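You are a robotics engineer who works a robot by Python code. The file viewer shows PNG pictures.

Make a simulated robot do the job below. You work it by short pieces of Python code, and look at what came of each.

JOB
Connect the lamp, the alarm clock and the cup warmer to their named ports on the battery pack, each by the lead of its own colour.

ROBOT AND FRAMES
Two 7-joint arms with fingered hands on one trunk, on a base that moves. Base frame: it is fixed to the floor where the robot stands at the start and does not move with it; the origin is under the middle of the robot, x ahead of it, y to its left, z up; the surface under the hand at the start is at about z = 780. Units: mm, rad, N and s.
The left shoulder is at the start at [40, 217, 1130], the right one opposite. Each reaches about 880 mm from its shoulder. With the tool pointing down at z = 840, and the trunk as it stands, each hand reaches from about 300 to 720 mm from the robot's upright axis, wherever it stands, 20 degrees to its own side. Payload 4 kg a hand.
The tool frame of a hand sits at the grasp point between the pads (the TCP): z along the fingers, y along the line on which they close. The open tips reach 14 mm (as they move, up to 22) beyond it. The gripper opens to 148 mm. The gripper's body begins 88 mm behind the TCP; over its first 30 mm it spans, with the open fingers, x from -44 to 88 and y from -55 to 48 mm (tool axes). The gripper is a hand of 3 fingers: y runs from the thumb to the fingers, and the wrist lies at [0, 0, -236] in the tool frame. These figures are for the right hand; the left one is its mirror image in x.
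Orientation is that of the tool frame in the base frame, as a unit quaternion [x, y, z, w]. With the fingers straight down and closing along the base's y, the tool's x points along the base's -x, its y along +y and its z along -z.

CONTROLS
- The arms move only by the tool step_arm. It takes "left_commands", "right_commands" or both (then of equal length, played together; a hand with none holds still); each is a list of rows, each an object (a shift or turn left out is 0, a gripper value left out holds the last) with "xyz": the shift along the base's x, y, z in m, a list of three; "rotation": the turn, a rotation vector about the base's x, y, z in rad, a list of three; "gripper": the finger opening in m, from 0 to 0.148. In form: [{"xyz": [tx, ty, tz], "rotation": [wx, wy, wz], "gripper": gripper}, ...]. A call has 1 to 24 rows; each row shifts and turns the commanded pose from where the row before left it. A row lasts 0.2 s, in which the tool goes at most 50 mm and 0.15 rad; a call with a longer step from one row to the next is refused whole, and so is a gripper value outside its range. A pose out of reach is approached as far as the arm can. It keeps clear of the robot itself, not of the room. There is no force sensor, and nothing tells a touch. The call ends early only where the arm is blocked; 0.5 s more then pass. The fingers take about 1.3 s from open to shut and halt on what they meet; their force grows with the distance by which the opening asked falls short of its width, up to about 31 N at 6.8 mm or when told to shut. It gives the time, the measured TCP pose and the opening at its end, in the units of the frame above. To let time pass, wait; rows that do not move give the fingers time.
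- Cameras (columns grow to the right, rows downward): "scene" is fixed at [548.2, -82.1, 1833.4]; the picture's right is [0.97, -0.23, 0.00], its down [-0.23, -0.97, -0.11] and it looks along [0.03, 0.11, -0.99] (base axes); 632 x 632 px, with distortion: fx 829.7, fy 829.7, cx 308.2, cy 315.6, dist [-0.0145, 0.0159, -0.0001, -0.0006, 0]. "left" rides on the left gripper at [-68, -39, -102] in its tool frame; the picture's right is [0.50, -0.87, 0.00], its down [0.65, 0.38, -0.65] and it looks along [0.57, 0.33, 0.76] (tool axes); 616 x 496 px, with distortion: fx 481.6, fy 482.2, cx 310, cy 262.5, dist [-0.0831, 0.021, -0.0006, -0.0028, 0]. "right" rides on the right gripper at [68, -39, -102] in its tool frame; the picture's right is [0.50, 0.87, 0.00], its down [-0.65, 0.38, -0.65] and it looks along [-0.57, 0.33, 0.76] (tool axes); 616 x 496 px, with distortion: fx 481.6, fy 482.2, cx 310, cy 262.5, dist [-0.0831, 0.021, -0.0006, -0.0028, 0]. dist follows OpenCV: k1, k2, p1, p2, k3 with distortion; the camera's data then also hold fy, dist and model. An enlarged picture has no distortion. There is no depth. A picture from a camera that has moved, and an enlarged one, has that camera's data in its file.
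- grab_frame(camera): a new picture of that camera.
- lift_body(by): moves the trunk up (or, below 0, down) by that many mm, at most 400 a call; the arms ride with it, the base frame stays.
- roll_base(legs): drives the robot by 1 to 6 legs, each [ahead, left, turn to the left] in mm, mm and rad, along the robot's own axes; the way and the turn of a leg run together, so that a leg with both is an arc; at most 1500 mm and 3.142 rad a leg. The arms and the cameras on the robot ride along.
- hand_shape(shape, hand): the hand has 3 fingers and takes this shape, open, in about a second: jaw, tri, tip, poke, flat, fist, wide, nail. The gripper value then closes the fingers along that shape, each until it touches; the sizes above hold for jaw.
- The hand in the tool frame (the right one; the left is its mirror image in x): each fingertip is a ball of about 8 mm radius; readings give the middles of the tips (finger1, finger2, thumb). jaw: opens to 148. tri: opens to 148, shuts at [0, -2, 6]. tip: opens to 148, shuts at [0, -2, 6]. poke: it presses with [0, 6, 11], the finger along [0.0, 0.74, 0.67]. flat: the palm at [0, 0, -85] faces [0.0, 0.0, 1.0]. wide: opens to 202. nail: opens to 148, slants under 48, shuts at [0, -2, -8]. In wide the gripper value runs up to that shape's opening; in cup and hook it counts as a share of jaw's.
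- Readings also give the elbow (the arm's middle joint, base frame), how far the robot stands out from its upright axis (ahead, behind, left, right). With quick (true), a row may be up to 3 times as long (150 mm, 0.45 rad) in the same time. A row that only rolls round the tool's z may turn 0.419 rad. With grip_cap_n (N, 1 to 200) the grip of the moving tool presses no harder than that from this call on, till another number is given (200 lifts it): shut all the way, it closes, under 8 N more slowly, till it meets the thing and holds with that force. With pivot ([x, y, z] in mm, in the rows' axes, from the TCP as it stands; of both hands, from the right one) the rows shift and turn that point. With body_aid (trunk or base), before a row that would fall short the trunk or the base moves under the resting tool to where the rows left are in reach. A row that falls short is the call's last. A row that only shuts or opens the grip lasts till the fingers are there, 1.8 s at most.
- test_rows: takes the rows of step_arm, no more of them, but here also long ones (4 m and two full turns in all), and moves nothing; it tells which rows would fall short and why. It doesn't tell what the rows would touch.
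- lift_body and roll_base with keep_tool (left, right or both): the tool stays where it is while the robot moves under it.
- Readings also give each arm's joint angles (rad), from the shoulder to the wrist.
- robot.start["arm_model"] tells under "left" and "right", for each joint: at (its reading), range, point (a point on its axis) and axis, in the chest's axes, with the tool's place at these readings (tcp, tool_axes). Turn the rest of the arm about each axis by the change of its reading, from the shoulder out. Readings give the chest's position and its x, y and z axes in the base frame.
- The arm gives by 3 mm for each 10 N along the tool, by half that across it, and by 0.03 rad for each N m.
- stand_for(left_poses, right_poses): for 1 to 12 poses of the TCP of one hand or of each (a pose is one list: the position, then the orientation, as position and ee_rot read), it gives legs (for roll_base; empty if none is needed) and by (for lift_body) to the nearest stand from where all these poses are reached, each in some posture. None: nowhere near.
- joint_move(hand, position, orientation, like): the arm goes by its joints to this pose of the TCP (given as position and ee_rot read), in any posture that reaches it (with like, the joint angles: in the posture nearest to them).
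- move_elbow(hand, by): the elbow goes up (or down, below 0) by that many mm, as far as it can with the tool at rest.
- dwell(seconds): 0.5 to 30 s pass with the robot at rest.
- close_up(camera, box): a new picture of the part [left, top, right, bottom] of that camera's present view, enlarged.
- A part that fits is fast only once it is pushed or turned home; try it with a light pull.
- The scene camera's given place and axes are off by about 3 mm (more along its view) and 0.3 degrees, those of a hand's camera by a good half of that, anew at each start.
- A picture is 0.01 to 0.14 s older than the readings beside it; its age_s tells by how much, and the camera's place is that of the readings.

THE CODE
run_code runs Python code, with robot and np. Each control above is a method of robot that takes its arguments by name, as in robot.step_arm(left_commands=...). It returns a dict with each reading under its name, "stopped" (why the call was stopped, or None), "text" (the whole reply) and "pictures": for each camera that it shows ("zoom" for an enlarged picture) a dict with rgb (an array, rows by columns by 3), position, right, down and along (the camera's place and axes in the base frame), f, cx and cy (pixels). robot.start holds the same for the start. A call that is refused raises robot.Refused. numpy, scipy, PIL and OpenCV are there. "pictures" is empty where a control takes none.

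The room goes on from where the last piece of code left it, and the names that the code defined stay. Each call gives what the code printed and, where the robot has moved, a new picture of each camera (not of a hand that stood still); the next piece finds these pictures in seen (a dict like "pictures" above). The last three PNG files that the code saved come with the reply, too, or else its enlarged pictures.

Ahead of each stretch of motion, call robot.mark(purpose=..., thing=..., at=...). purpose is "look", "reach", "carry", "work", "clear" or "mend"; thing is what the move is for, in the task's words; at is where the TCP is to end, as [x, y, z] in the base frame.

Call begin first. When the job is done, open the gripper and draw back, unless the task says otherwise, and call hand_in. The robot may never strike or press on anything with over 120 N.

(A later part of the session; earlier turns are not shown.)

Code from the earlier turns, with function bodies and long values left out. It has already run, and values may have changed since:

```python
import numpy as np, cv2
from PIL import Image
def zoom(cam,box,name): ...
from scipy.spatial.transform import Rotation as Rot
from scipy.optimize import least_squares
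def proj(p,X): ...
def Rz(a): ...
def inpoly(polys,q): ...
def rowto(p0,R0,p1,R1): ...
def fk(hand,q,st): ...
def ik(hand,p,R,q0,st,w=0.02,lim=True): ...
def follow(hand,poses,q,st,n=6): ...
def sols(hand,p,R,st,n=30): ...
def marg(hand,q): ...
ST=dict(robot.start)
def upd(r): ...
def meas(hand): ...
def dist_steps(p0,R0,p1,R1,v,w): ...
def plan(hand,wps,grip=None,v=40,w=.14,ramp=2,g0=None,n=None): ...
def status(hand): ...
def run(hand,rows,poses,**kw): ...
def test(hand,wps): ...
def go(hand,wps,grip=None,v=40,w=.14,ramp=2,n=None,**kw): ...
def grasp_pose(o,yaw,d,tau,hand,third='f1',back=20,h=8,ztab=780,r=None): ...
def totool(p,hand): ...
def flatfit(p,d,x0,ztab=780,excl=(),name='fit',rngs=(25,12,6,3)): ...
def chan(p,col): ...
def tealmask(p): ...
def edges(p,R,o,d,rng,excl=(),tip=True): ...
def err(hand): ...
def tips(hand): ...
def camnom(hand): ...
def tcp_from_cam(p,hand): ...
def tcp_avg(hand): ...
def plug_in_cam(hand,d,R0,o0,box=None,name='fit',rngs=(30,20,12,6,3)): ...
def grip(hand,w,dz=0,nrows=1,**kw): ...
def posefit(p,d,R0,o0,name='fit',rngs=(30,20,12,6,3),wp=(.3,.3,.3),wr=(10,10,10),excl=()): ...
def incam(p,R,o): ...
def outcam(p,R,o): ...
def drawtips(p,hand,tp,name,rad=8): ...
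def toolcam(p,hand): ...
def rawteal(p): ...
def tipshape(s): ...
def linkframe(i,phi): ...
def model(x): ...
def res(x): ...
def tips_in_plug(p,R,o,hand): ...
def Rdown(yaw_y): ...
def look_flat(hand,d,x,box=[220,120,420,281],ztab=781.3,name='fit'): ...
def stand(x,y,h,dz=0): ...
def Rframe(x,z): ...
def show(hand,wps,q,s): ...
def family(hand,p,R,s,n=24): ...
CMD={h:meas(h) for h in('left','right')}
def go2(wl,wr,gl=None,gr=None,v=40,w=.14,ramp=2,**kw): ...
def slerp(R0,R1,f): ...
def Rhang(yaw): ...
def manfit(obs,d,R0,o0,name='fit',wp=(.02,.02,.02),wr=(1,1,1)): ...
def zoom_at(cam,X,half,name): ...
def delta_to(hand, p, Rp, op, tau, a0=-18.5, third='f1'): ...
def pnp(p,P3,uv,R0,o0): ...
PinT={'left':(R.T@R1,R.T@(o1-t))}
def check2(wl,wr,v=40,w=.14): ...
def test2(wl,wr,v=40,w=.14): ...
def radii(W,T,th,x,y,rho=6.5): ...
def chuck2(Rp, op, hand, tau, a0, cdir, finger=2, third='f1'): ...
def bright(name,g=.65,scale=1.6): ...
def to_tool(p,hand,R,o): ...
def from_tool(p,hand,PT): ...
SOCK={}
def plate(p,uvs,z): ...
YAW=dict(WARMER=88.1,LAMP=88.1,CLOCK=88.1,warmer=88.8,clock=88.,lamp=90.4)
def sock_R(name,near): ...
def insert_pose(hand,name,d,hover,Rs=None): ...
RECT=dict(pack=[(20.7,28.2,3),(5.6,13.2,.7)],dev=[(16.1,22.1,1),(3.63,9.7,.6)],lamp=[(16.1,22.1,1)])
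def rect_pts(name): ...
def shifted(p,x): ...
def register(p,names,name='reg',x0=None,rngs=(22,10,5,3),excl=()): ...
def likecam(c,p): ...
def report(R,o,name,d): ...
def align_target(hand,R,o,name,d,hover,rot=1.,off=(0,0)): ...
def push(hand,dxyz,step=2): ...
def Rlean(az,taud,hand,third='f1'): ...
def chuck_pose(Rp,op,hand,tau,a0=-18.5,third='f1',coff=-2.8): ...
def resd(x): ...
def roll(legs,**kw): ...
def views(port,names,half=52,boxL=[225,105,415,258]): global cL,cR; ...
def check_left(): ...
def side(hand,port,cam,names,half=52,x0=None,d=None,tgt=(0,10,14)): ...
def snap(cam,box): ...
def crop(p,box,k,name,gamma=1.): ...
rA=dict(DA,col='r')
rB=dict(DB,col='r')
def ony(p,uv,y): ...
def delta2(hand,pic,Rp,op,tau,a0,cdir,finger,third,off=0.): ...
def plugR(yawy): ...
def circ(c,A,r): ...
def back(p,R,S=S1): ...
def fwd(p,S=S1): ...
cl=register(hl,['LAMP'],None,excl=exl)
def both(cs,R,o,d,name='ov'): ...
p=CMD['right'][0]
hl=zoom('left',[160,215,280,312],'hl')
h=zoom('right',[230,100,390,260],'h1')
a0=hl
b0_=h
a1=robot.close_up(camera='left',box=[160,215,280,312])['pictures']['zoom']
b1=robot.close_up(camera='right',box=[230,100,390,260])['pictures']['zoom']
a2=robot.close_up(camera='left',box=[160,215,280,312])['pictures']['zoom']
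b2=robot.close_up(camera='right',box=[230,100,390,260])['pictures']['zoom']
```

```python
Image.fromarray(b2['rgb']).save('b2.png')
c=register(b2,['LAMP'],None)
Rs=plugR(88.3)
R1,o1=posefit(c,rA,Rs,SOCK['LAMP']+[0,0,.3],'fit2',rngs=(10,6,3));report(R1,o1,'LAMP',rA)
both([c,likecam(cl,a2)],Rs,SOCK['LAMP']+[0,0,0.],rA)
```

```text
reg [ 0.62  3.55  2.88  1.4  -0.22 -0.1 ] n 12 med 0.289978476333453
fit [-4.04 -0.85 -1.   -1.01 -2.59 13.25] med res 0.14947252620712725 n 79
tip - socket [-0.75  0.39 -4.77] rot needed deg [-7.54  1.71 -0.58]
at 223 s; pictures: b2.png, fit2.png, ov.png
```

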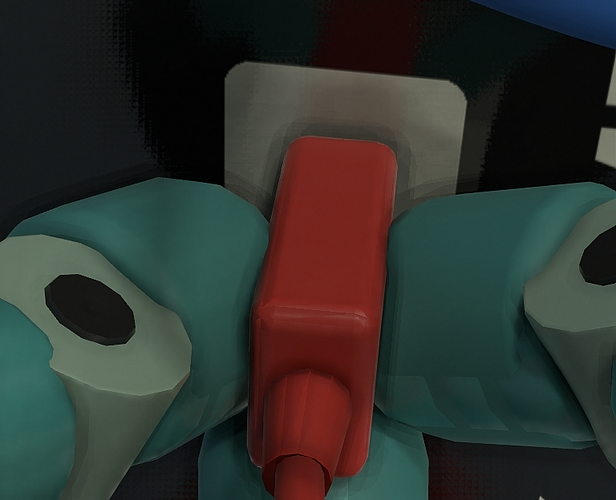

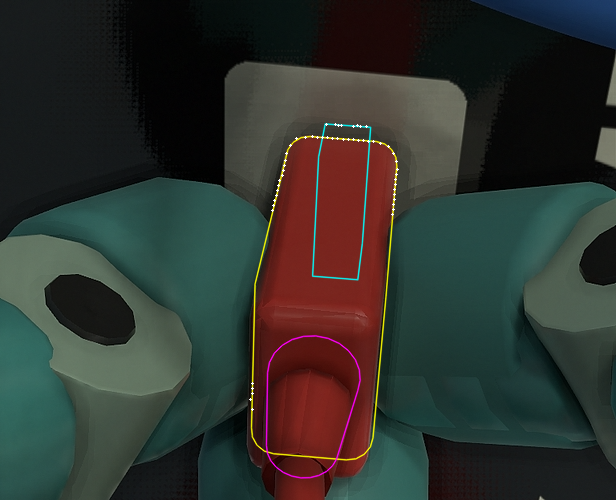

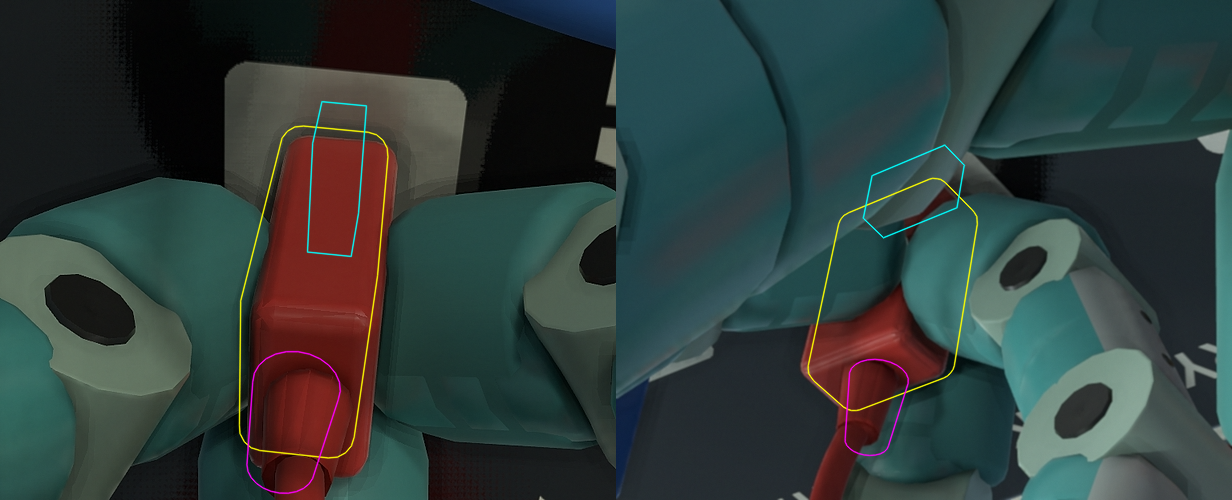

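```python
c=register(b2,['LAMP'],'r1',x0=[1.2,4.2,-4.1,.3,-.4,.4],rngs=(16,8,4,3))
Bb=[(288,146),(300,136.5),(340,138.5),(386,143),(396,153),(398,175),(281,175),(274,205),(252,305),(249,360),(248,450),(380,330),(374,400),(368,460),(356,475),(335,474)]
Bl=[(193,325),(186,366),(191,380),(215,402),(300,386),(326,374),(332,358),(330,188)]
R1,o1=manfit([(likecam(cl,a2),Bl,[]),(c,Bb,[])],rA,Rs,SOCK['LAMP']+[0,0,.3],'fit');report(R1,o1,'LAMP',rA)
```

```text
reg [ 1.4  -0.03 -2.9  -0.42 -0.39 -0.29] n 2 med 0.6003201138325553
o [723.95 117.35 851.72] axis [-0.   -0.07 -1.  ] c [ 1.   -0.02 -0.  ] yaw c deg -1.0 rms 6.56 sd [0.2  0.22 0.1  0.82 0.59 1.72]
tip - socket [ -0.27  -5.46 -12.46] rot needed deg [ 3.75 -0.14 -0.68]
at 223 s; pictures: r1.png, fit.png
```

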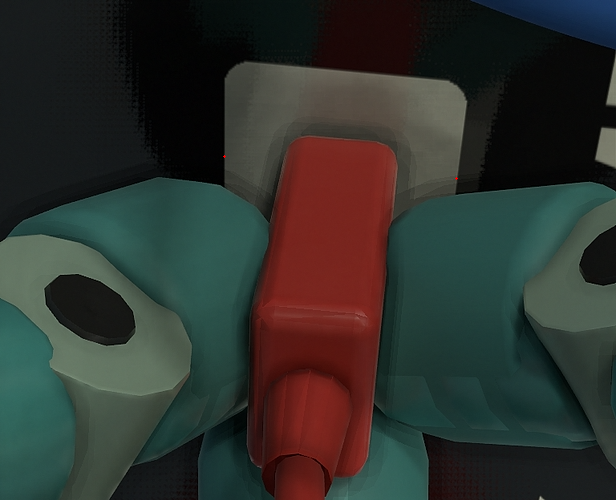

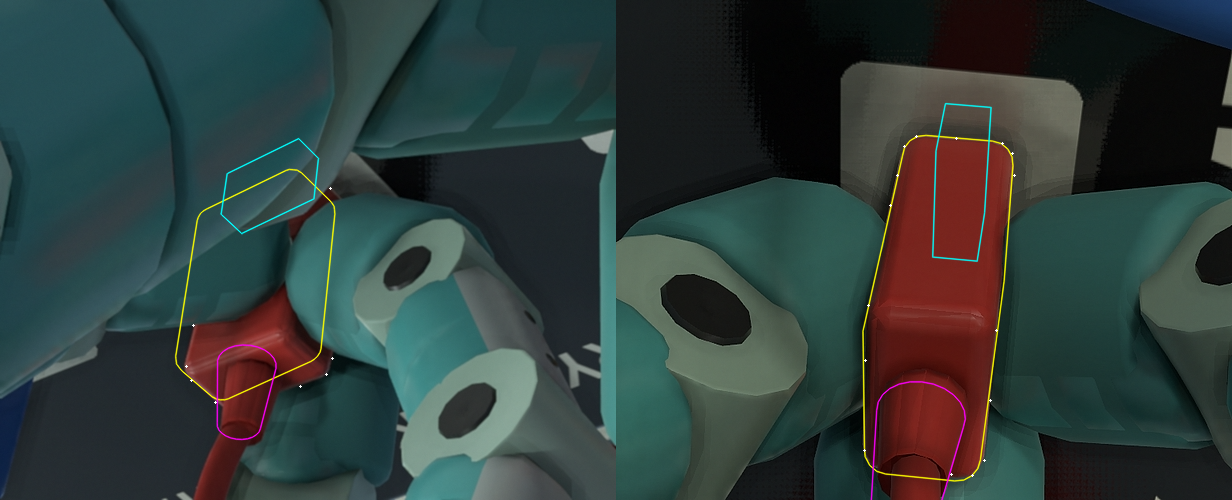

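```python
print(RECT)
def manreg(p,name,pts,x0=np.zeros(6),j=0,sd=(1.8,3.5)):
    kind='pack' if name.isupper() else 'lamp' if name=='lamp' else 'dev';a,b,m=RECT[kind][j];Q=Rz(np.radians(YAW[name]-90))
    C=SOCK[name]+np.array([[-a,-b,0],[a,-b,0],[a,b,0],[-a,b,0]])/2@Q.T;pts=np.array(pts,float);x0=np.array(x0,float)
    def res(x):
        q=proj(shifted(p,x),C);d=[]
        for i in range(4):
            t=q[(i+1)%4]-q[i];n=np.array([t[1],-t[0]])/np.linalg.norm(t);n*=np.sign(n@(q[i]-q.mean(0)));d.append((pts-q[i])@n)
        return np.r_[np.max(d,0)/1.,(x-x0)[:3]/sd[0],(x-x0)[3:]/sd[1]]
    f=least_squares(res,x0);print('manreg',f.x,np.abs(f.fun[:-6]).max());return shifted(p,f.x)
c=manreg(b2,'LAMP',[(225,90),(225,130),(224.5,180),(260,62.5),(350,71),(440,80),(465.5,120),(462,160),(459,185)],x0=[1.2,4.2,-4.1,.3,-.4,.4],sd=(1,2))
R1,o1=manfit([(likecam(cl,a2),Bl[:-1],[]),(c,Bb,[])],rA,Rs,SOCK['LAMP']+[0,0,.3],'fit');report(R1,o1,'LAMP',rA)
```

```text
{'pack': [(20.7, 28.2, 3), (5.6, 13.2, 0.7)], 'dev': [(16.1, 22.1, 1), (3.63, 9.7, 0.6)], 'lamp': [(16.1, 22.1, 1)]}
manreg [ 1.84  6.55 -4.12  1.32 -0.75  0.3 ] 0.8805881779517885
o [724.19 122.5  854.77] axis [ 0.02  0.06 -1.  ] c [ 1.   -0.04  0.02] yaw c deg -2.2 rms 1.3 sd [0.1  0.11 0.09 1.02 0.4  0.75]
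tip - socket [ 0.18  0.82 -9.41] rot needed deg [-3.26  1.15  0.51]
at 223 s; pictures: fit.png
```

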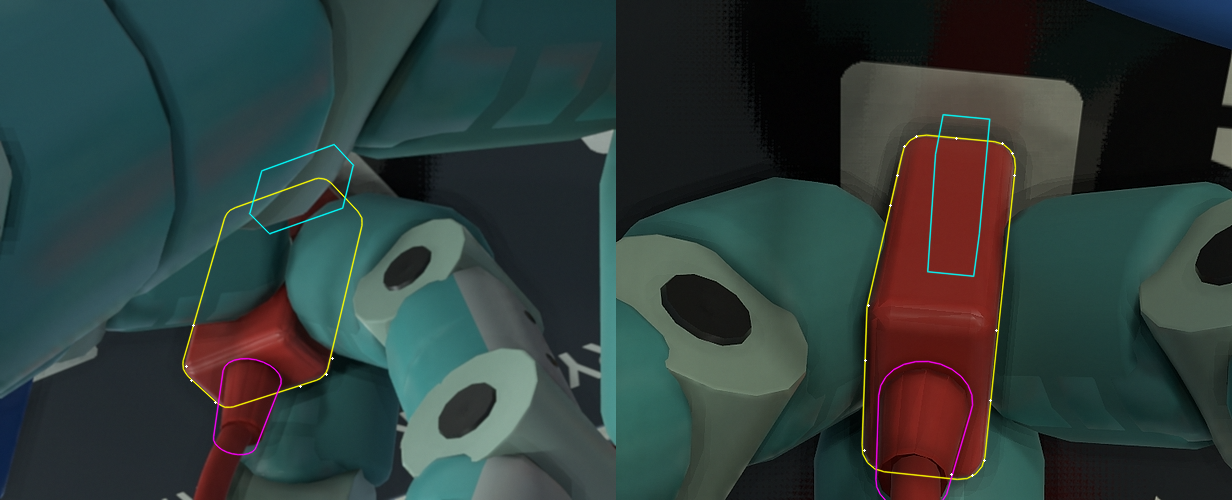

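```python
p,Rr=CMD['right']
robot.mark(purpose='clear',thing='red large plug',at=[680.,55.,1010.])
grip('right',34,dz=-1)
go('right',[(p+[-2,-3,35],None),(p+[-8,-10,85],None)],v=16,ramp=1)
hl=zoom('left',[100,200,340,393],'hl')
```

```text
right pos [723.5 126.3 877.6] err [0.22 0.2  0.73] rot err [ 0.02 -5.01  0.64] mrad w 36.4 tips [[21.8, 13.2, 6.3], [-21.5, 13.6, 5.2], [0.1, -25.3, 5.7]] 
  q [1.592, 0.159, -1.681, 0.911, -2.098, 1.688, 1.227] elbow [566.3, -140.7, 1132.0] t 224.1
right pos [714.  115.4 962.8] err [-1.28 -0.7  -0.07] rot err [ 0.02 -5.01  0.64] mrad w 35.5 tips [[21.8, 13.2, 6.3], [-20.2, 13.5, 5.1], [0.1, -25.3, 5.7]] 
  q [1.745, 0.197, -1.686, 0.99, -2.056, 1.822, 1.192] elbow [568.7, -154.4, 1189.6] t 226.1
hl (500, 616, 3) {'position': array([ 554.9,  296.7, 1076. ]), 'right': array([ 0.51,  0.86, -0.01]), 'down': array([ 0.58, -0.34,  0.74]), 'along': array([ 0.63, -0.38, -0.67]), 'f': 1216.1, 'cx': 539.4, 'cy': 162.2, 'age_s': 0.026}
at 226 s; pictures: scene, right, hl.png
```

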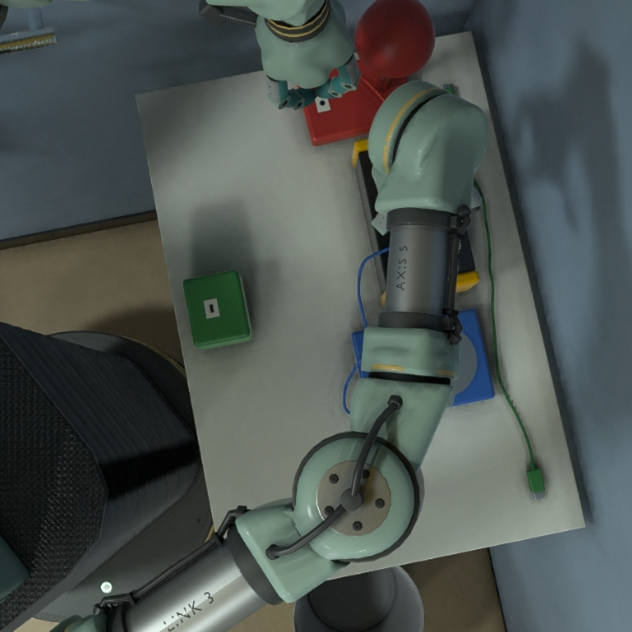

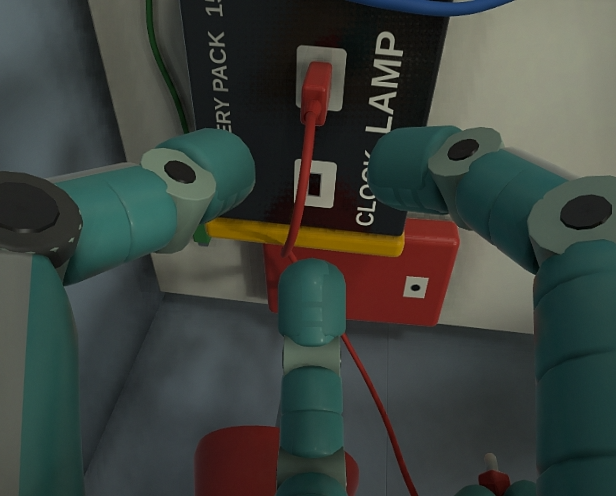

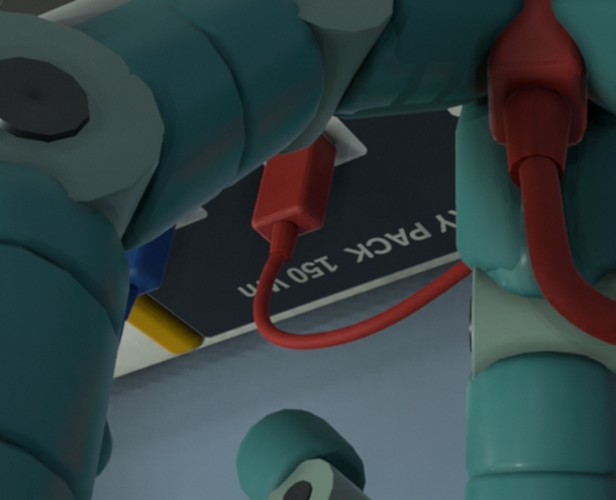

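```python
z=zoom('right',[150,200,500,482],'k1')
c=shifted(z,np.array([1.2,4.2,-4.1,.3,-.4,.4]))
im=np.ascontiguousarray(np.clip(z['rgb']*1.7,0,255).astype(np.uint8))
for zz,col in((943,(255,255,0)),(953,(0,255,255))):
    cv2.polylines(im,[np.round(proj(c,circ(np.array([735,297,zz]),np.eye(3),45))).astype(np.int32)],True,col,1,cv2.LINE_AA)
cv2.polylines(im,[np.round(proj(c,circ(SOCK['lamp'],np.eye(3),3.25))).astype(np.int32)],True,(0,255,0),1,cv2.LINE_AA)
Image.fromarray(im).save('b.png')
hb=zoom('left',[230,125,390,285],'h1')
```

```text
k1 (500, 616, 3) {'position': array([ 703.9,   32.5, 1060.6]), 'right': array([-0.99, -0.01, -0.12]), 'down': array([-0.09,  0.72,  0.69]), 'along': array([ 0.08,  0.69, -0.72]), 'f': 823.5, 'cx': 279.4, 'cy': 110.7, 'age_s': 0.022}
h1 (500, 616, 3) {'position': array([ 554.9,  296.7, 1076. ]), 'right': array([ 0.51,  0.86, -0.01]), 'down': array([ 0.58, -0.34,  0.74]), 'along': array([ 0.63, -0.38, -0.67]), 'f': 1495.1, 'cx': 307.2, 'cy': 430.3, 'age_s': 0.026}
at 226 s; pictures: k1.png, b.png, h1.png
```

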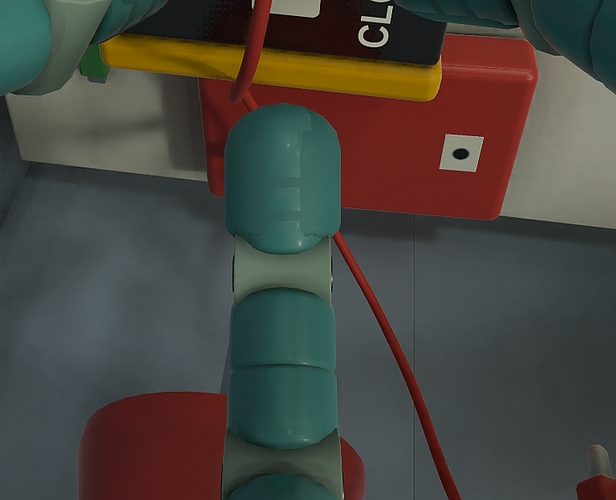

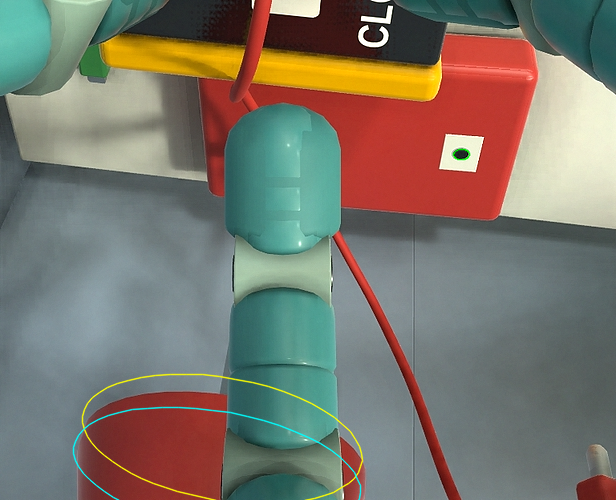

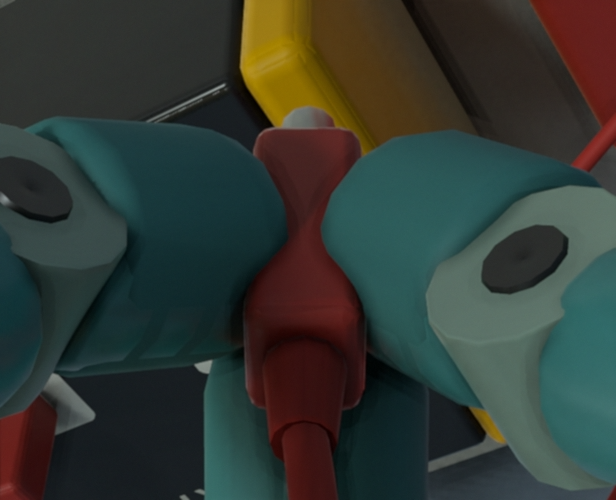

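```python
B=[(254,142),(262,130),(275,127.5),(310,128),(348,130),(358,138),(361,155),(366,320),(365,360),(362,398),(352,408),(256,407),(246,392),(244,350),(245,310)]
T=[(283,124),(290,112),(308,106),(325,112),(333,125)]
R0,o0=from_tool(hb,'left',PinT['left'])
R5,o5=manfit([(hb,B,T)],rB,R0,o0,'fit')
print(tips_in_plug(hb,R5,o5,'left'));PT=to_tool(hb,'left',R5,o5);print(PT,PinT['left']);PinT['left']=PT
def lampR(yw,tilt): return Rot.from_rotvec([0,-np.radians(tilt),0]).as_matrix()@plugR(yw)
def tip_pose(hand,name,d,Rs,off):
    Rt,ot=PinT[hand];R=Rs@Rt.T;return SOCK[name]+off-Rs[:,0]*d['l']-R@ot,R
prof=np.array([(20,14),(40,38),(60,50),(80,50),(90,45),(100,47),(110,45),(124,41),(136,37),(160,32),(180,36)])
def shade_gap(p,R):
    g=[]
    for hh in np.arange(20,181,4):
        c=p-hh*R[:,2];r=np.interp(hh,*prof.T);dz=max(0,948-c[2]);rs=45 if c[2]<975 else max(0,45-(c[2]-975)**2/45)
        dxy=np.linalg.norm(c[:2]-[734.5,297])-r-rs;g.append(np.hypot(max(dxy,0),dz) if (dxy>0 or dz>0) else dxy)
    return min(g)
for tilt in(0,3,4.5):
    for off in([-15,-3,14],[0,0,12],[0,0,2],[0,0,-4],[0,0,-9.5]):
        p,R=tip_pose('left','lamp',rB,lampR(-28,tilt),np.array(off,float));print(tilt,off,p,round(shade_gap(p,R),1))
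```

```text
o [629.75 250.88 963.05] axis [ 0.07 -0.04 -1.  ] c [-0.52 -0.85 -0.  ] yaw c deg -121.4 rms 0.76 sd [0.53 0.39 0.07 1.28 0.27 0.86]
[[-16.22  -1.05   9.05]
 [-18.26  10.83  -0.44]
 [-14.97  -1.4   -8.35]]
(array([[-0.03,  0.86, -0.51],
       [-0.02,  0.51,  0.86],
       [ 1.  ,  0.03,  0.01]]), array([-3.63, -2.06, 20.27])) (array([[-0.09,  0.83, -0.55],
       [-0.06,  0.55,  0.83],
       [ 0.99,  0.11,  0.  ]]), array([-4.72, -2.86, 19.64]))
0 [-15, -3, 14] [641.55 291.57 848.37] 3.7
0 [0, 0, 12] [656.55 294.57 846.37] -10.4
0 [0, 0, 2] [656.55 294.57 836.37] -8.4
0 [0, 0, -4] [656.55 294.57 830.37] -5.9
0 [0, 0, -9.5] [656.55 294.57 824.87] -4.7
3 [-15, -3, 14] [639.98 291.57 848.49] 10.5
3 [0, 0, 12] [654.98 294.57 846.49] -3.4
3 [0, 0, 2] [654.98 294.57 836.49] -1.0
3 [0, 0, -4] [654.98 294.57 830.49] 1.9
3 [0, 0, -9.5] [654.98 294.57 824.99] 3.4
4.5 [-15, -3, 14] [639.2  291.57 848.53] 13.9
4.5 [0, 0, 12] [654.2  294.57 846.53] 0.1
4.5 [0, 0, 2] [654.2  294.57 836.53] 2.7
4.5 [0, 0, -4] [654.2  294.57 830.53] 4.8
4.5 [0, 0, -9.5] [654.2  294.57 825.03] 6.9
at 226 s; pictures: fit.png
```

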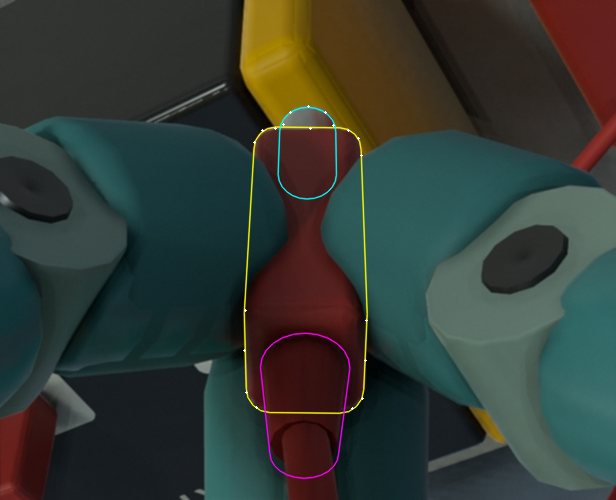

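```python
RsB=lampR(-28,5)
p1,RB=tip_pose('left','lamp',rB,RsB,np.array([-11,-17,16.]));p2,_=tip_pose('left','lamp',rB,RsB,np.array([0,0,2.]));p3,_=tip_pose('left','lamp',rB,RsB,np.array([0,0,-9.5]))
wl=[(np.array([638,262,925]),RB),(p1,RB)]
print([round(shade_gap(p,R),1) for p,R in wl+[(p2,RB),(p3,RB)]])
ql=np.array(ST['left_joint angles'])
show('left',wl+[(p2,RB),(p3,RB)],ql,ST)
wr=[(np.array([690,60,1000]),CMD['right'][1])]
check2(wl,wr,v=20);test('left',wl+[(p2,RB),(p3+[0,0,-8],RB)])
```

```text
[np.float64(15.7), np.float64(12.4), np.float64(3.9), np.float64(8.1)]
   [638 262 925] q [ 1.72  0.2  -1.8   0.95  2.29 -1.65 -0.77] e 0.0 elbow [ 335.41  311.1  1173.73] marg 0.57
   [642.94 277.57 850.53] q [ 1.58  0.19 -1.8   0.87  2.18 -1.53 -0.88] e 0.0 elbow [ 340.74  308.09 1125.92] marg 0.59
   [653.94 294.57 836.53] q [ 1.54  0.13 -1.78  0.68  2.18 -1.54 -1.  ] e 0.0 elbow [ 350.51  291.18 1110.37] marg 0.53
   [653.94 294.57 825.03] q [ 1.52  0.13 -1.78  0.67  2.17 -1.52 -1.02] e 0.0 elbow [ 351.26  289.01 1103.27] marg 0.53
rows 9 tcp dist [159. 161. 165. 175. 189. 206. 225. 246. 261. 268.] 
min arm gap 159.2369557449248 max left elbow y 311.57892671891136 ik err [0. 0.] margins [0.43 0.58]
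every row is in reach
at 226 s; pictures: scene
```

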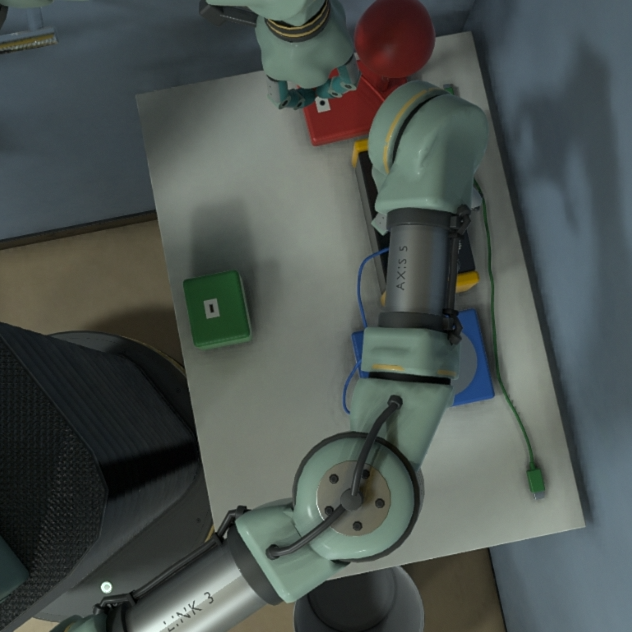

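```python
robot.mark(purpose='carry',thing='red round plug to the lamp socket',at=[float(x) for x in p2])
go('left',wl,v=20);upd(robot.dwell(seconds=.5))
hr=zoom('right',[330,230,530,391],'hr');hb=zoom('left',[220,70,420,231],'h1')
pr=robot.grab_frame(camera='right')['pictures']['right'];Image.fromarray(pr['rgb']).save('pr.png')
```

```text
left pos [642.6 279.2 850.2] err [-0.34  1.63 -0.33] rot err [-0.21 -0.16 -0.86] mrad w 8.1 tips [[-9.0, 6.5, 4.8], [7.2, 4.0, 3.9], [-0.2, -9.6, 5.2]] 
  q [1.607, 0.206, -1.824, 0.915, 2.187, -1.517, -0.866] elbow [334.8, 314.9, 1130.9] t 228.3
hr (500, 616, 3) {'position': array([ 703.8,   32.9, 1061.1]), 'right': array([-0.99, -0.01, -0.12]), 'down': array([-0.09,  0.72,  0.69]), 'along': array([ 0.08,  0.69, -0.72]), 'f': 1438.7, 'cx': -59.8, 'cy': 102.6, 'age_s': 0.029}
h1 (500, 616, 3) {'position': array([562.5, 317.7, 941.7]), 'right': array([0.46, 0.89, 0.03]), 'down': array([ 0.59, -0.33,  0.73]), 'along': array([ 0.66, -0.32, -0.68]), 'f': 1459.0, 'cx': 275.7, 'cy': 594.2, 'age_s': 0.033}
at 229 s; pictures: scene, left, hr.png, h1.png, pr.png
```

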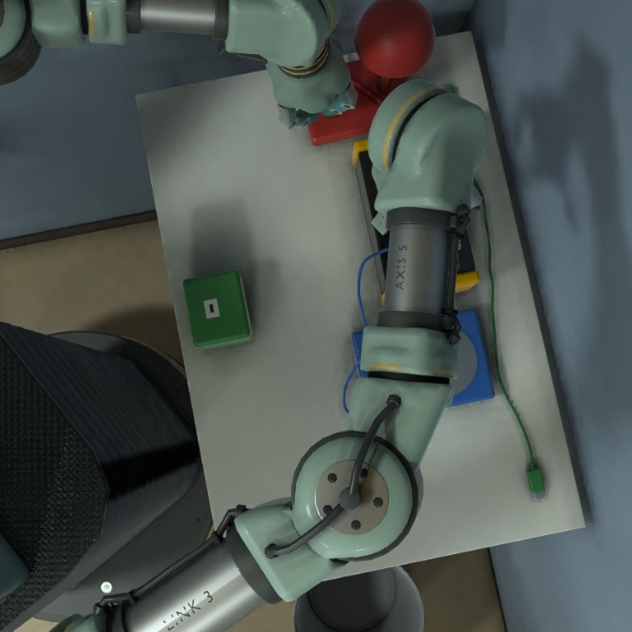

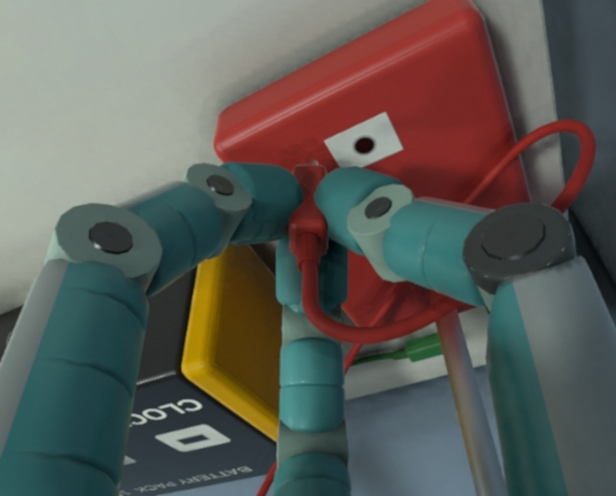

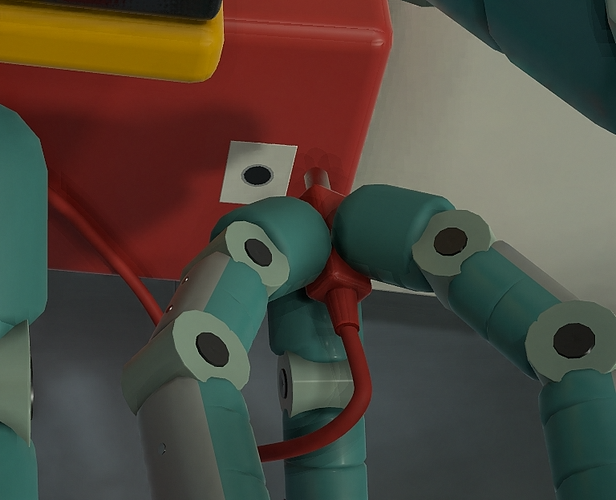

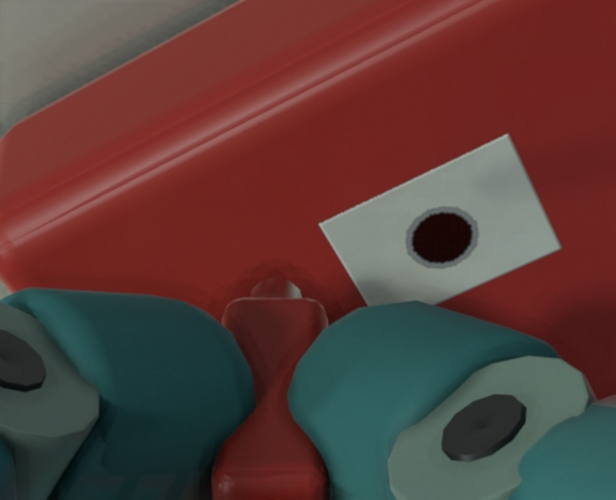

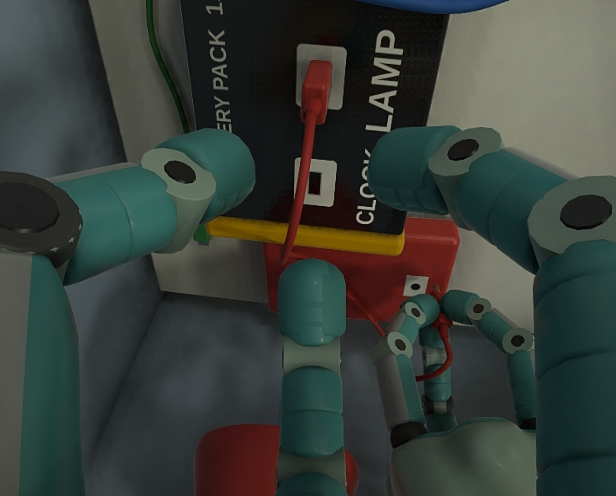

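```python
hr=zoom('right',[385,265,490,350],'hr');hb=zoom('left',[250,100,430,275],'h1')
cr=register(hr,['lamp'],'r1');cb=register(hb,['lamp'],None)
R0,o0=from_tool(cb,'left',PinT['left']);report(R0,o0,'lamp',rB)
both([cr,cb],R0,o0,rB)
```

```text
hr (500, 616, 3) {'position': array([ 703.8,   32.9, 1061.1]), 'right': array([-0.99, -0.01, -0.12]), 'down': array([-0.09,  0.72,  0.69]), 'along': array([ 0.08,  0.69, -0.72]), 'f': 2747.2, 'cx': -429.5, 'cy': -10.5, 'age_s': 0.029}
h1 (500, 616, 3) {'position': array([562.5, 317.7, 941.7]), 'right': array([0.46, 0.89, 0.03]), 'down': array([ 0.59, -0.33,  0.73]), 'along': array([ 0.66, -0.32, -0.68]), 'f': 1359.1, 'cx': 220.8, 'cy': 465.0, 'age_s': 0.033}
reg [ 0.67  2.36 -0.94 -1.99 -0.93 -2.62] n 50 med 0.48903088358421376
reg [-0.24  0.33 -0.52  0.96  0.27 -1.7 ] n 51 med 0.7233896481271049
tip - socket [-11.32 -15.04  13.93] rot needed deg [  2.62   4.37 -61.44]
at 229 s; pictures: h1.png, r1.png, ov.png
```

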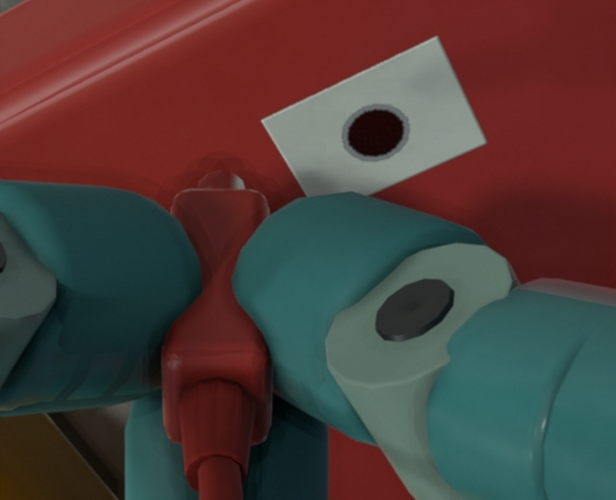

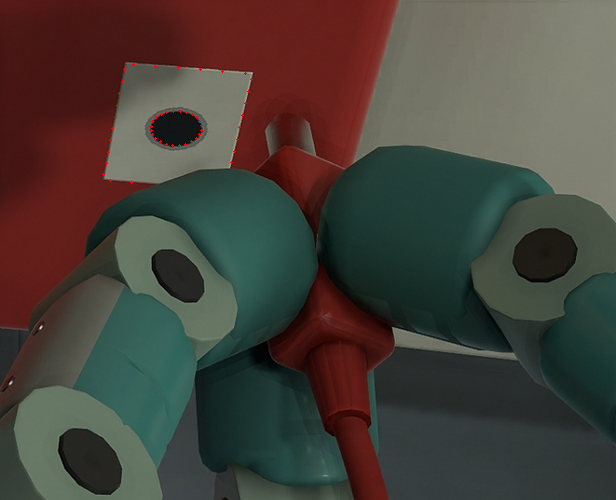

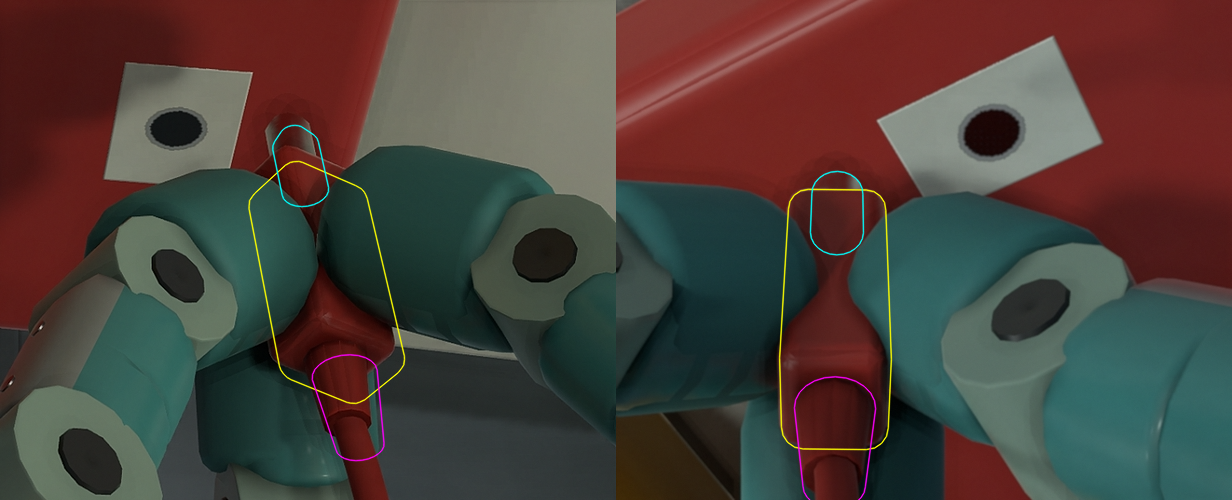

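```python
Br=[(283,145),(292,145),(315,155),(338,166),(268,157),(256,171),(269,345),(275,362),(300,373),(394,338),(391,350),(372,370),(388,322)]
Tr=[(265,129),(273,117),(287,112),(301,115),(311,127),(314,148),(269,150)]
Bb=[(172,201),(180,191),(195,189),(225,189.5),(256,191),(266,198),(269,212),(272,360),(271,400),(269,432),(258,445),(176,443),(165,432),(162,385),(163,348)]
Tb=[(199,186),(206,175),(222,170),(238,175),(245,187)]
R,o=manfit([(cr,Br,Tr),(cb,Bb,Tb)],rB,R0,o0,'fit')
print('tip-socket',o+R[:,0]*rB['l']-SOCK['lamp'],'axis',R[:,0]);PT=to_tool(cb,'left',R,o);print(PT)
```

```text
o [642.25 280.4  826.17] axis [ 0.08  0.01 -1.  ] c [-0.46 -0.89 -0.04] yaw c deg -117.6 rms 1.19 sd [0.06 0.05 0.05 1.31 0.26 0.37]
tip-socket [-10.42 -15.53  12.23] axis [ 0.08  0.01 -1.  ]
(array([[-0.03,  0.86, -0.5 ],
       [-0.03,  0.5 ,  0.87],
       [ 1.  ,  0.05,  0.01]]), array([-2.86, -1.52, 22.07]))
at 229 s; pictures: fit.png
```

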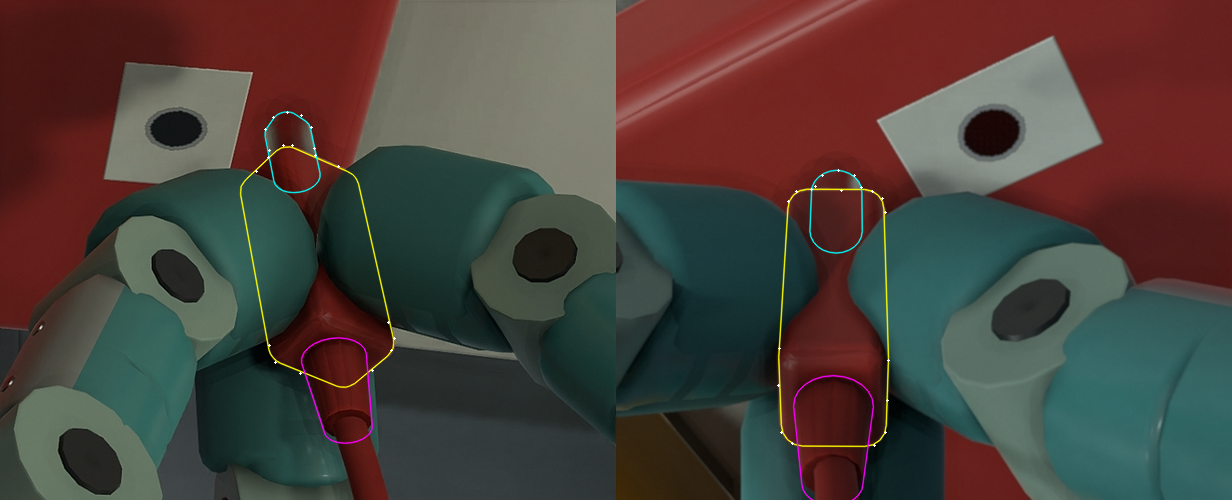

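```python
PinT['left']=PT
d=SOCK['lamp']+[0,0,2]-(o+R[:,0]*rB['l']);p=CMD['left'][0]
go('left',[(p+[d[0]*.5,d[1]*.6,d[2]+1.5],None),(p+d,None)],v=6,ramp=0);upd(robot.dwell(seconds=.5))
Re,oe=R,o+d
hr=zoom('right',[365,255,470,340],'hr');hb=zoom('left',[220,100,400,275],'h1')
cr2=likecam(cr,hr);cb2=register(hb,['lamp'],None)
both([cr2,cb2],Re,oe,rB)
g=zoom('right',[300,380,470,496],'g')
```

```text
left pos [652.  294.8 840.5] err [-1.36  1.7   0.2 ] rot err [-0.21 -0.16 -0.86] mrad w 8.1 tips [[-9.0, 6.5, 4.8], [7.2, 4.0, 3.9], [-0.2, -9.6, 5.2]] 
  q [1.567, 0.166, -1.798, 0.764, 2.19, -1.532, -0.963] elbow [342.2, 299.0, 1115.5] t 230.3
hr (500, 616, 3) {'position': array([ 704. ,   32.6, 1060.9]), 'right': array([-0.99, -0.01, -0.12]), 'down': array([-0.09,  0.72,  0.69]), 'along': array([ 0.08,  0.69, -0.72]), 'f': 2765.6, 'cx': -316.6, 'cy': 46.3, 'age_s': 0.044}
h1 (500, 616, 3) {'position': array([572.8, 332.5, 930.7]), 'right': array([0.46, 0.89, 0.03]), 'down': array([ 0.59, -0.33,  0.73]), 'along': array([ 0.66, -0.32, -0.68]), 'f': 1362.6, 'cx': 307.0, 'cy': 464.9, 'age_s': 0.015}
reg [ 0.3   0.64 -1.09  0.14  1.53 -0.65] n 33 med 0.7952224736291633
g (500, 616, 3) {'position': array([ 704. ,   32.6, 1060.9]), 'right': array([-0.99, -0.01, -0.12]), 'down': array([-0.09,  0.72,  0.69]), 'along': array([ 0.08,  0.69, -0.72]), 'f': 1690.7, 'cx': 34.8, 'cy': -379.2, 'age_s': 0.044}
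at 231 s; pictures: scene, left, h1.png, ov.png, g.png
```

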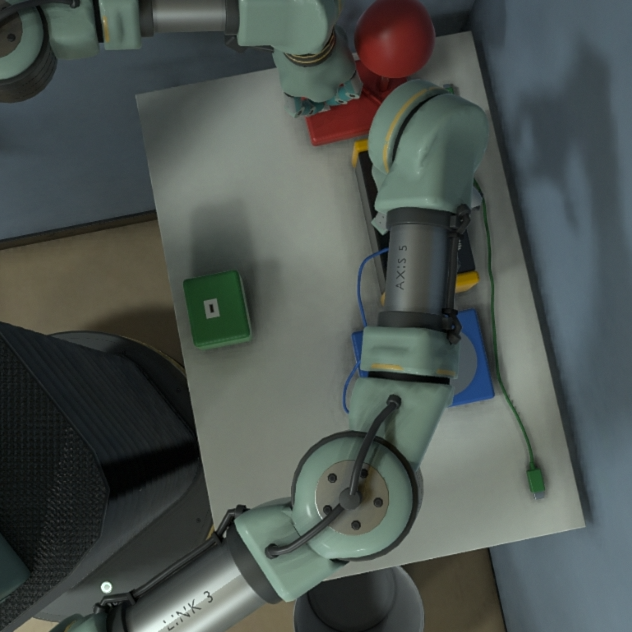

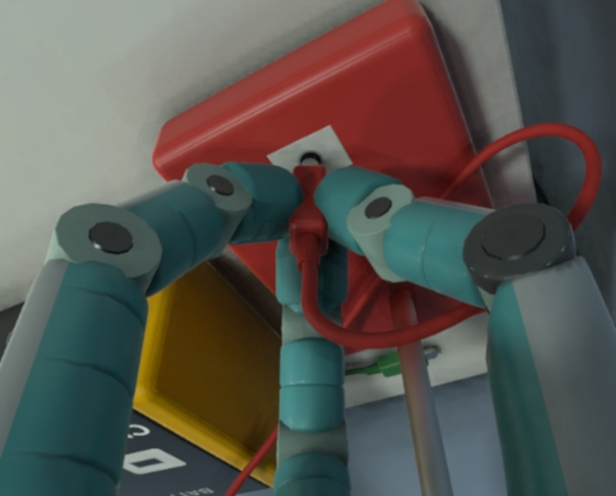

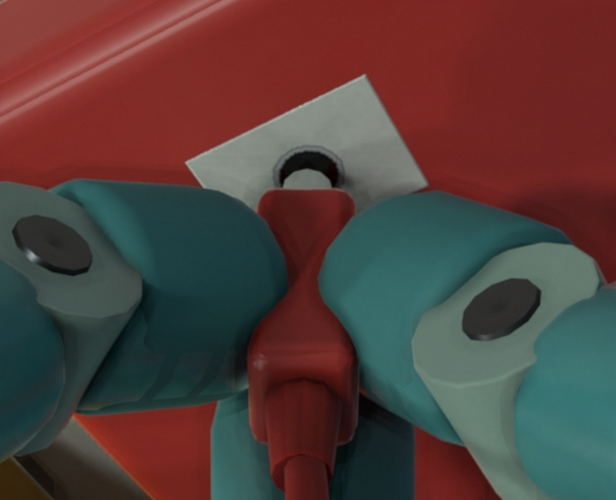

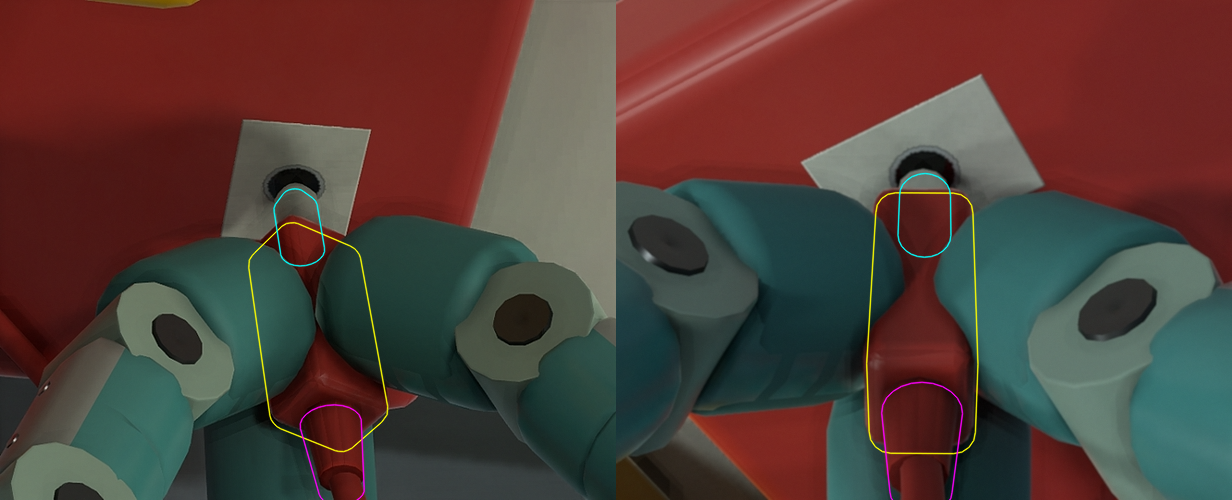

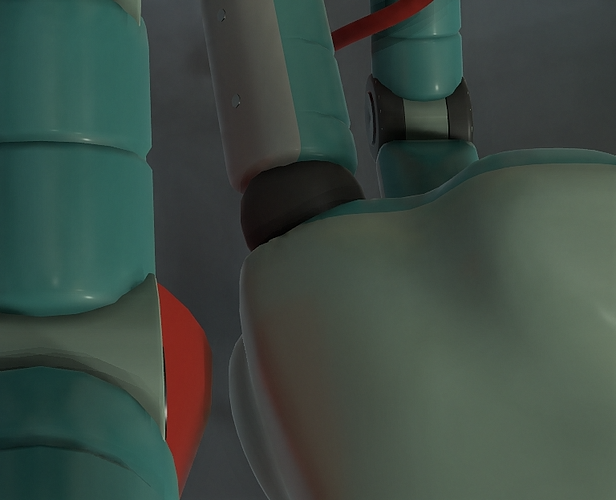

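```python
robot.mark(purpose='work',thing='press red round plug into the lamp socket',at=[float(x) for x in CMD['left'][0]+[0,0,-12]])
p=CMD['left'][0]
go('left',[(p+[0,0,-1.5],None),(p+[.2,0,-8],None)],v=2,ramp=0)
hr=zoom('right',[365,255,470,340],'hr');hb=zoom('left',[220,100,400,275],'h1')
```

```text
left pos [653.6 293.8 833.6] err [0.04 0.7  1.3 ] rot err [-0.02 -4.18 -2.8 ] mrad w 8.9 tips [[-9.0, 6.5, 4.8], [7.6, 3.3, 2.8], [0.2, -7.8, 4.1]] 
  q [1.557, 0.161, -1.794, 0.749, 2.183, -1.525, -0.976] elbow [346.6, 294.0, 1112.1] t 231.9
hr (500, 616, 3) {'position': array([ 703.6,   32.3, 1061.1]), 'right': array([-0.99, -0.01, -0.12]), 'down': array([-0.09,  0.72,  0.69]), 'along': array([ 0.08,  0.69, -0.72]), 'f': 2765.6, 'cx': -316.6, 'cy': 46.3, 'age_s': 0.016}
h1 (500, 616, 3) {'position': array([574. , 332.4, 925.2]), 'right': array([0.46, 0.89, 0.03]), 'down': array([ 0.59, -0.34,  0.74]), 'along': array([ 0.66, -0.32, -0.68]), 'f': 1362.6, 'cx': 307.0, 'cy': 464.9, 'age_s': 0.02}
at 232 s; pictures: scene, left, hr.png, h1.png
```

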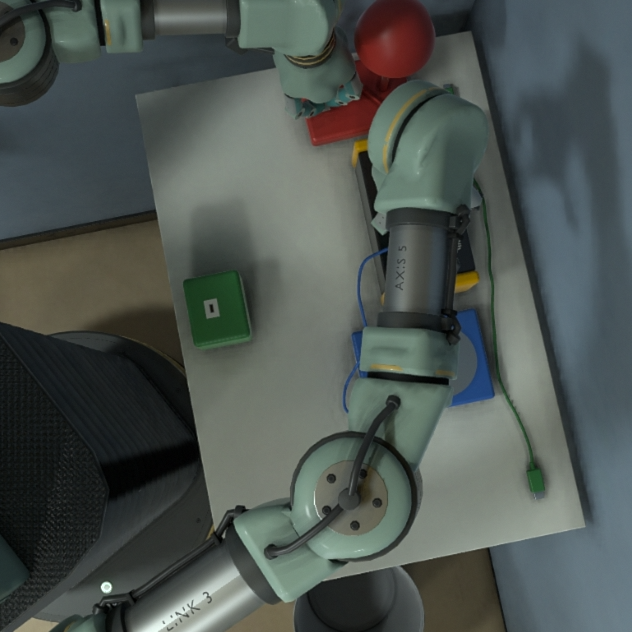

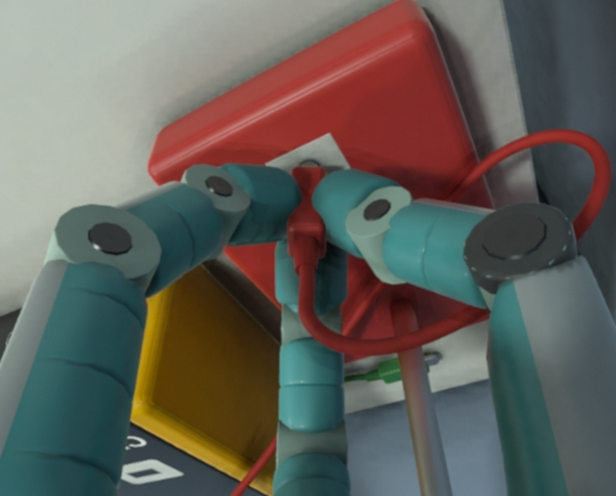

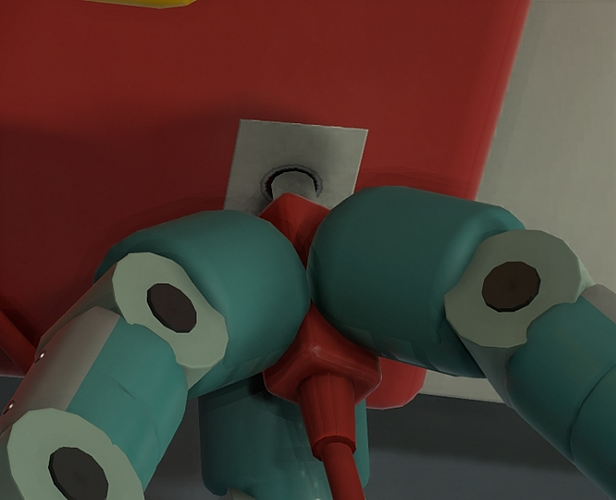

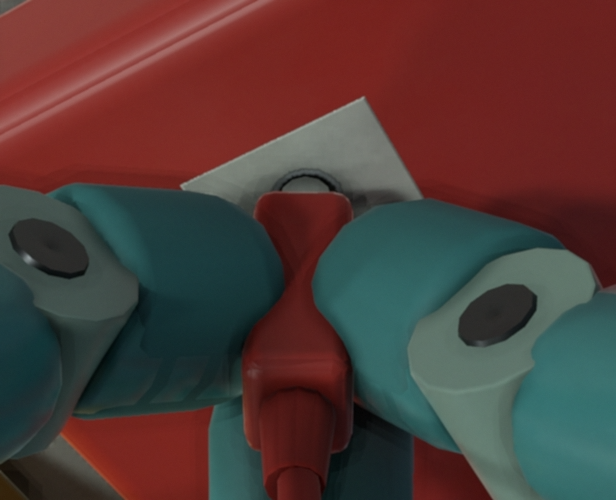

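```python
p=CMD['left'][0]
go('left',[(p+[.3,0,-9],None)],v=1.6,ramp=0,grip=0,grip_cap_n=17)
hr=zoom('right',[365,255,470,340],'hr');hb=zoom('left',[220,100,400,275],'h1')
```

```text
left pos [655.  293.7 829.7] err [1.14 0.6  6.4 ] rot err [ 1.91 -6.11 -0.67] mrad w 8.9 tips [[-9.0, 6.5, 4.8], [5.7, 3.4, 3.0], [-0.5, -7.0, 3.4]] 
  q [1.543, 0.15, -1.789, 0.724, 2.175, -1.52, -0.99] elbow [344.4, 292.5, 1109.6] t 233.5
hr (500, 616, 3) {'position': array([ 703.1,   31.5, 1061. ]), 'right': array([-0.99, -0.01, -0.12]), 'down': array([-0.09,  0.72,  0.69]), 'along': array([ 0.08,  0.69, -0.72]), 'f': 2765.6, 'cx': -316.6, 'cy': 46.3, 'age_s': 0.047}
h1 (500, 616, 3) {'position': array([575.4, 331.6, 921.2]), 'right': array([0.46, 0.89, 0.03]), 'down': array([ 0.59, -0.34,  0.74]), 'along': array([ 0.66, -0.32, -0.67]), 'f': 1362.6, 'cx': 307.0, 'cy': 464.9, 'age_s': 0.018}
at 234 s; pictures: scene, left, hr.png, h1.png
```

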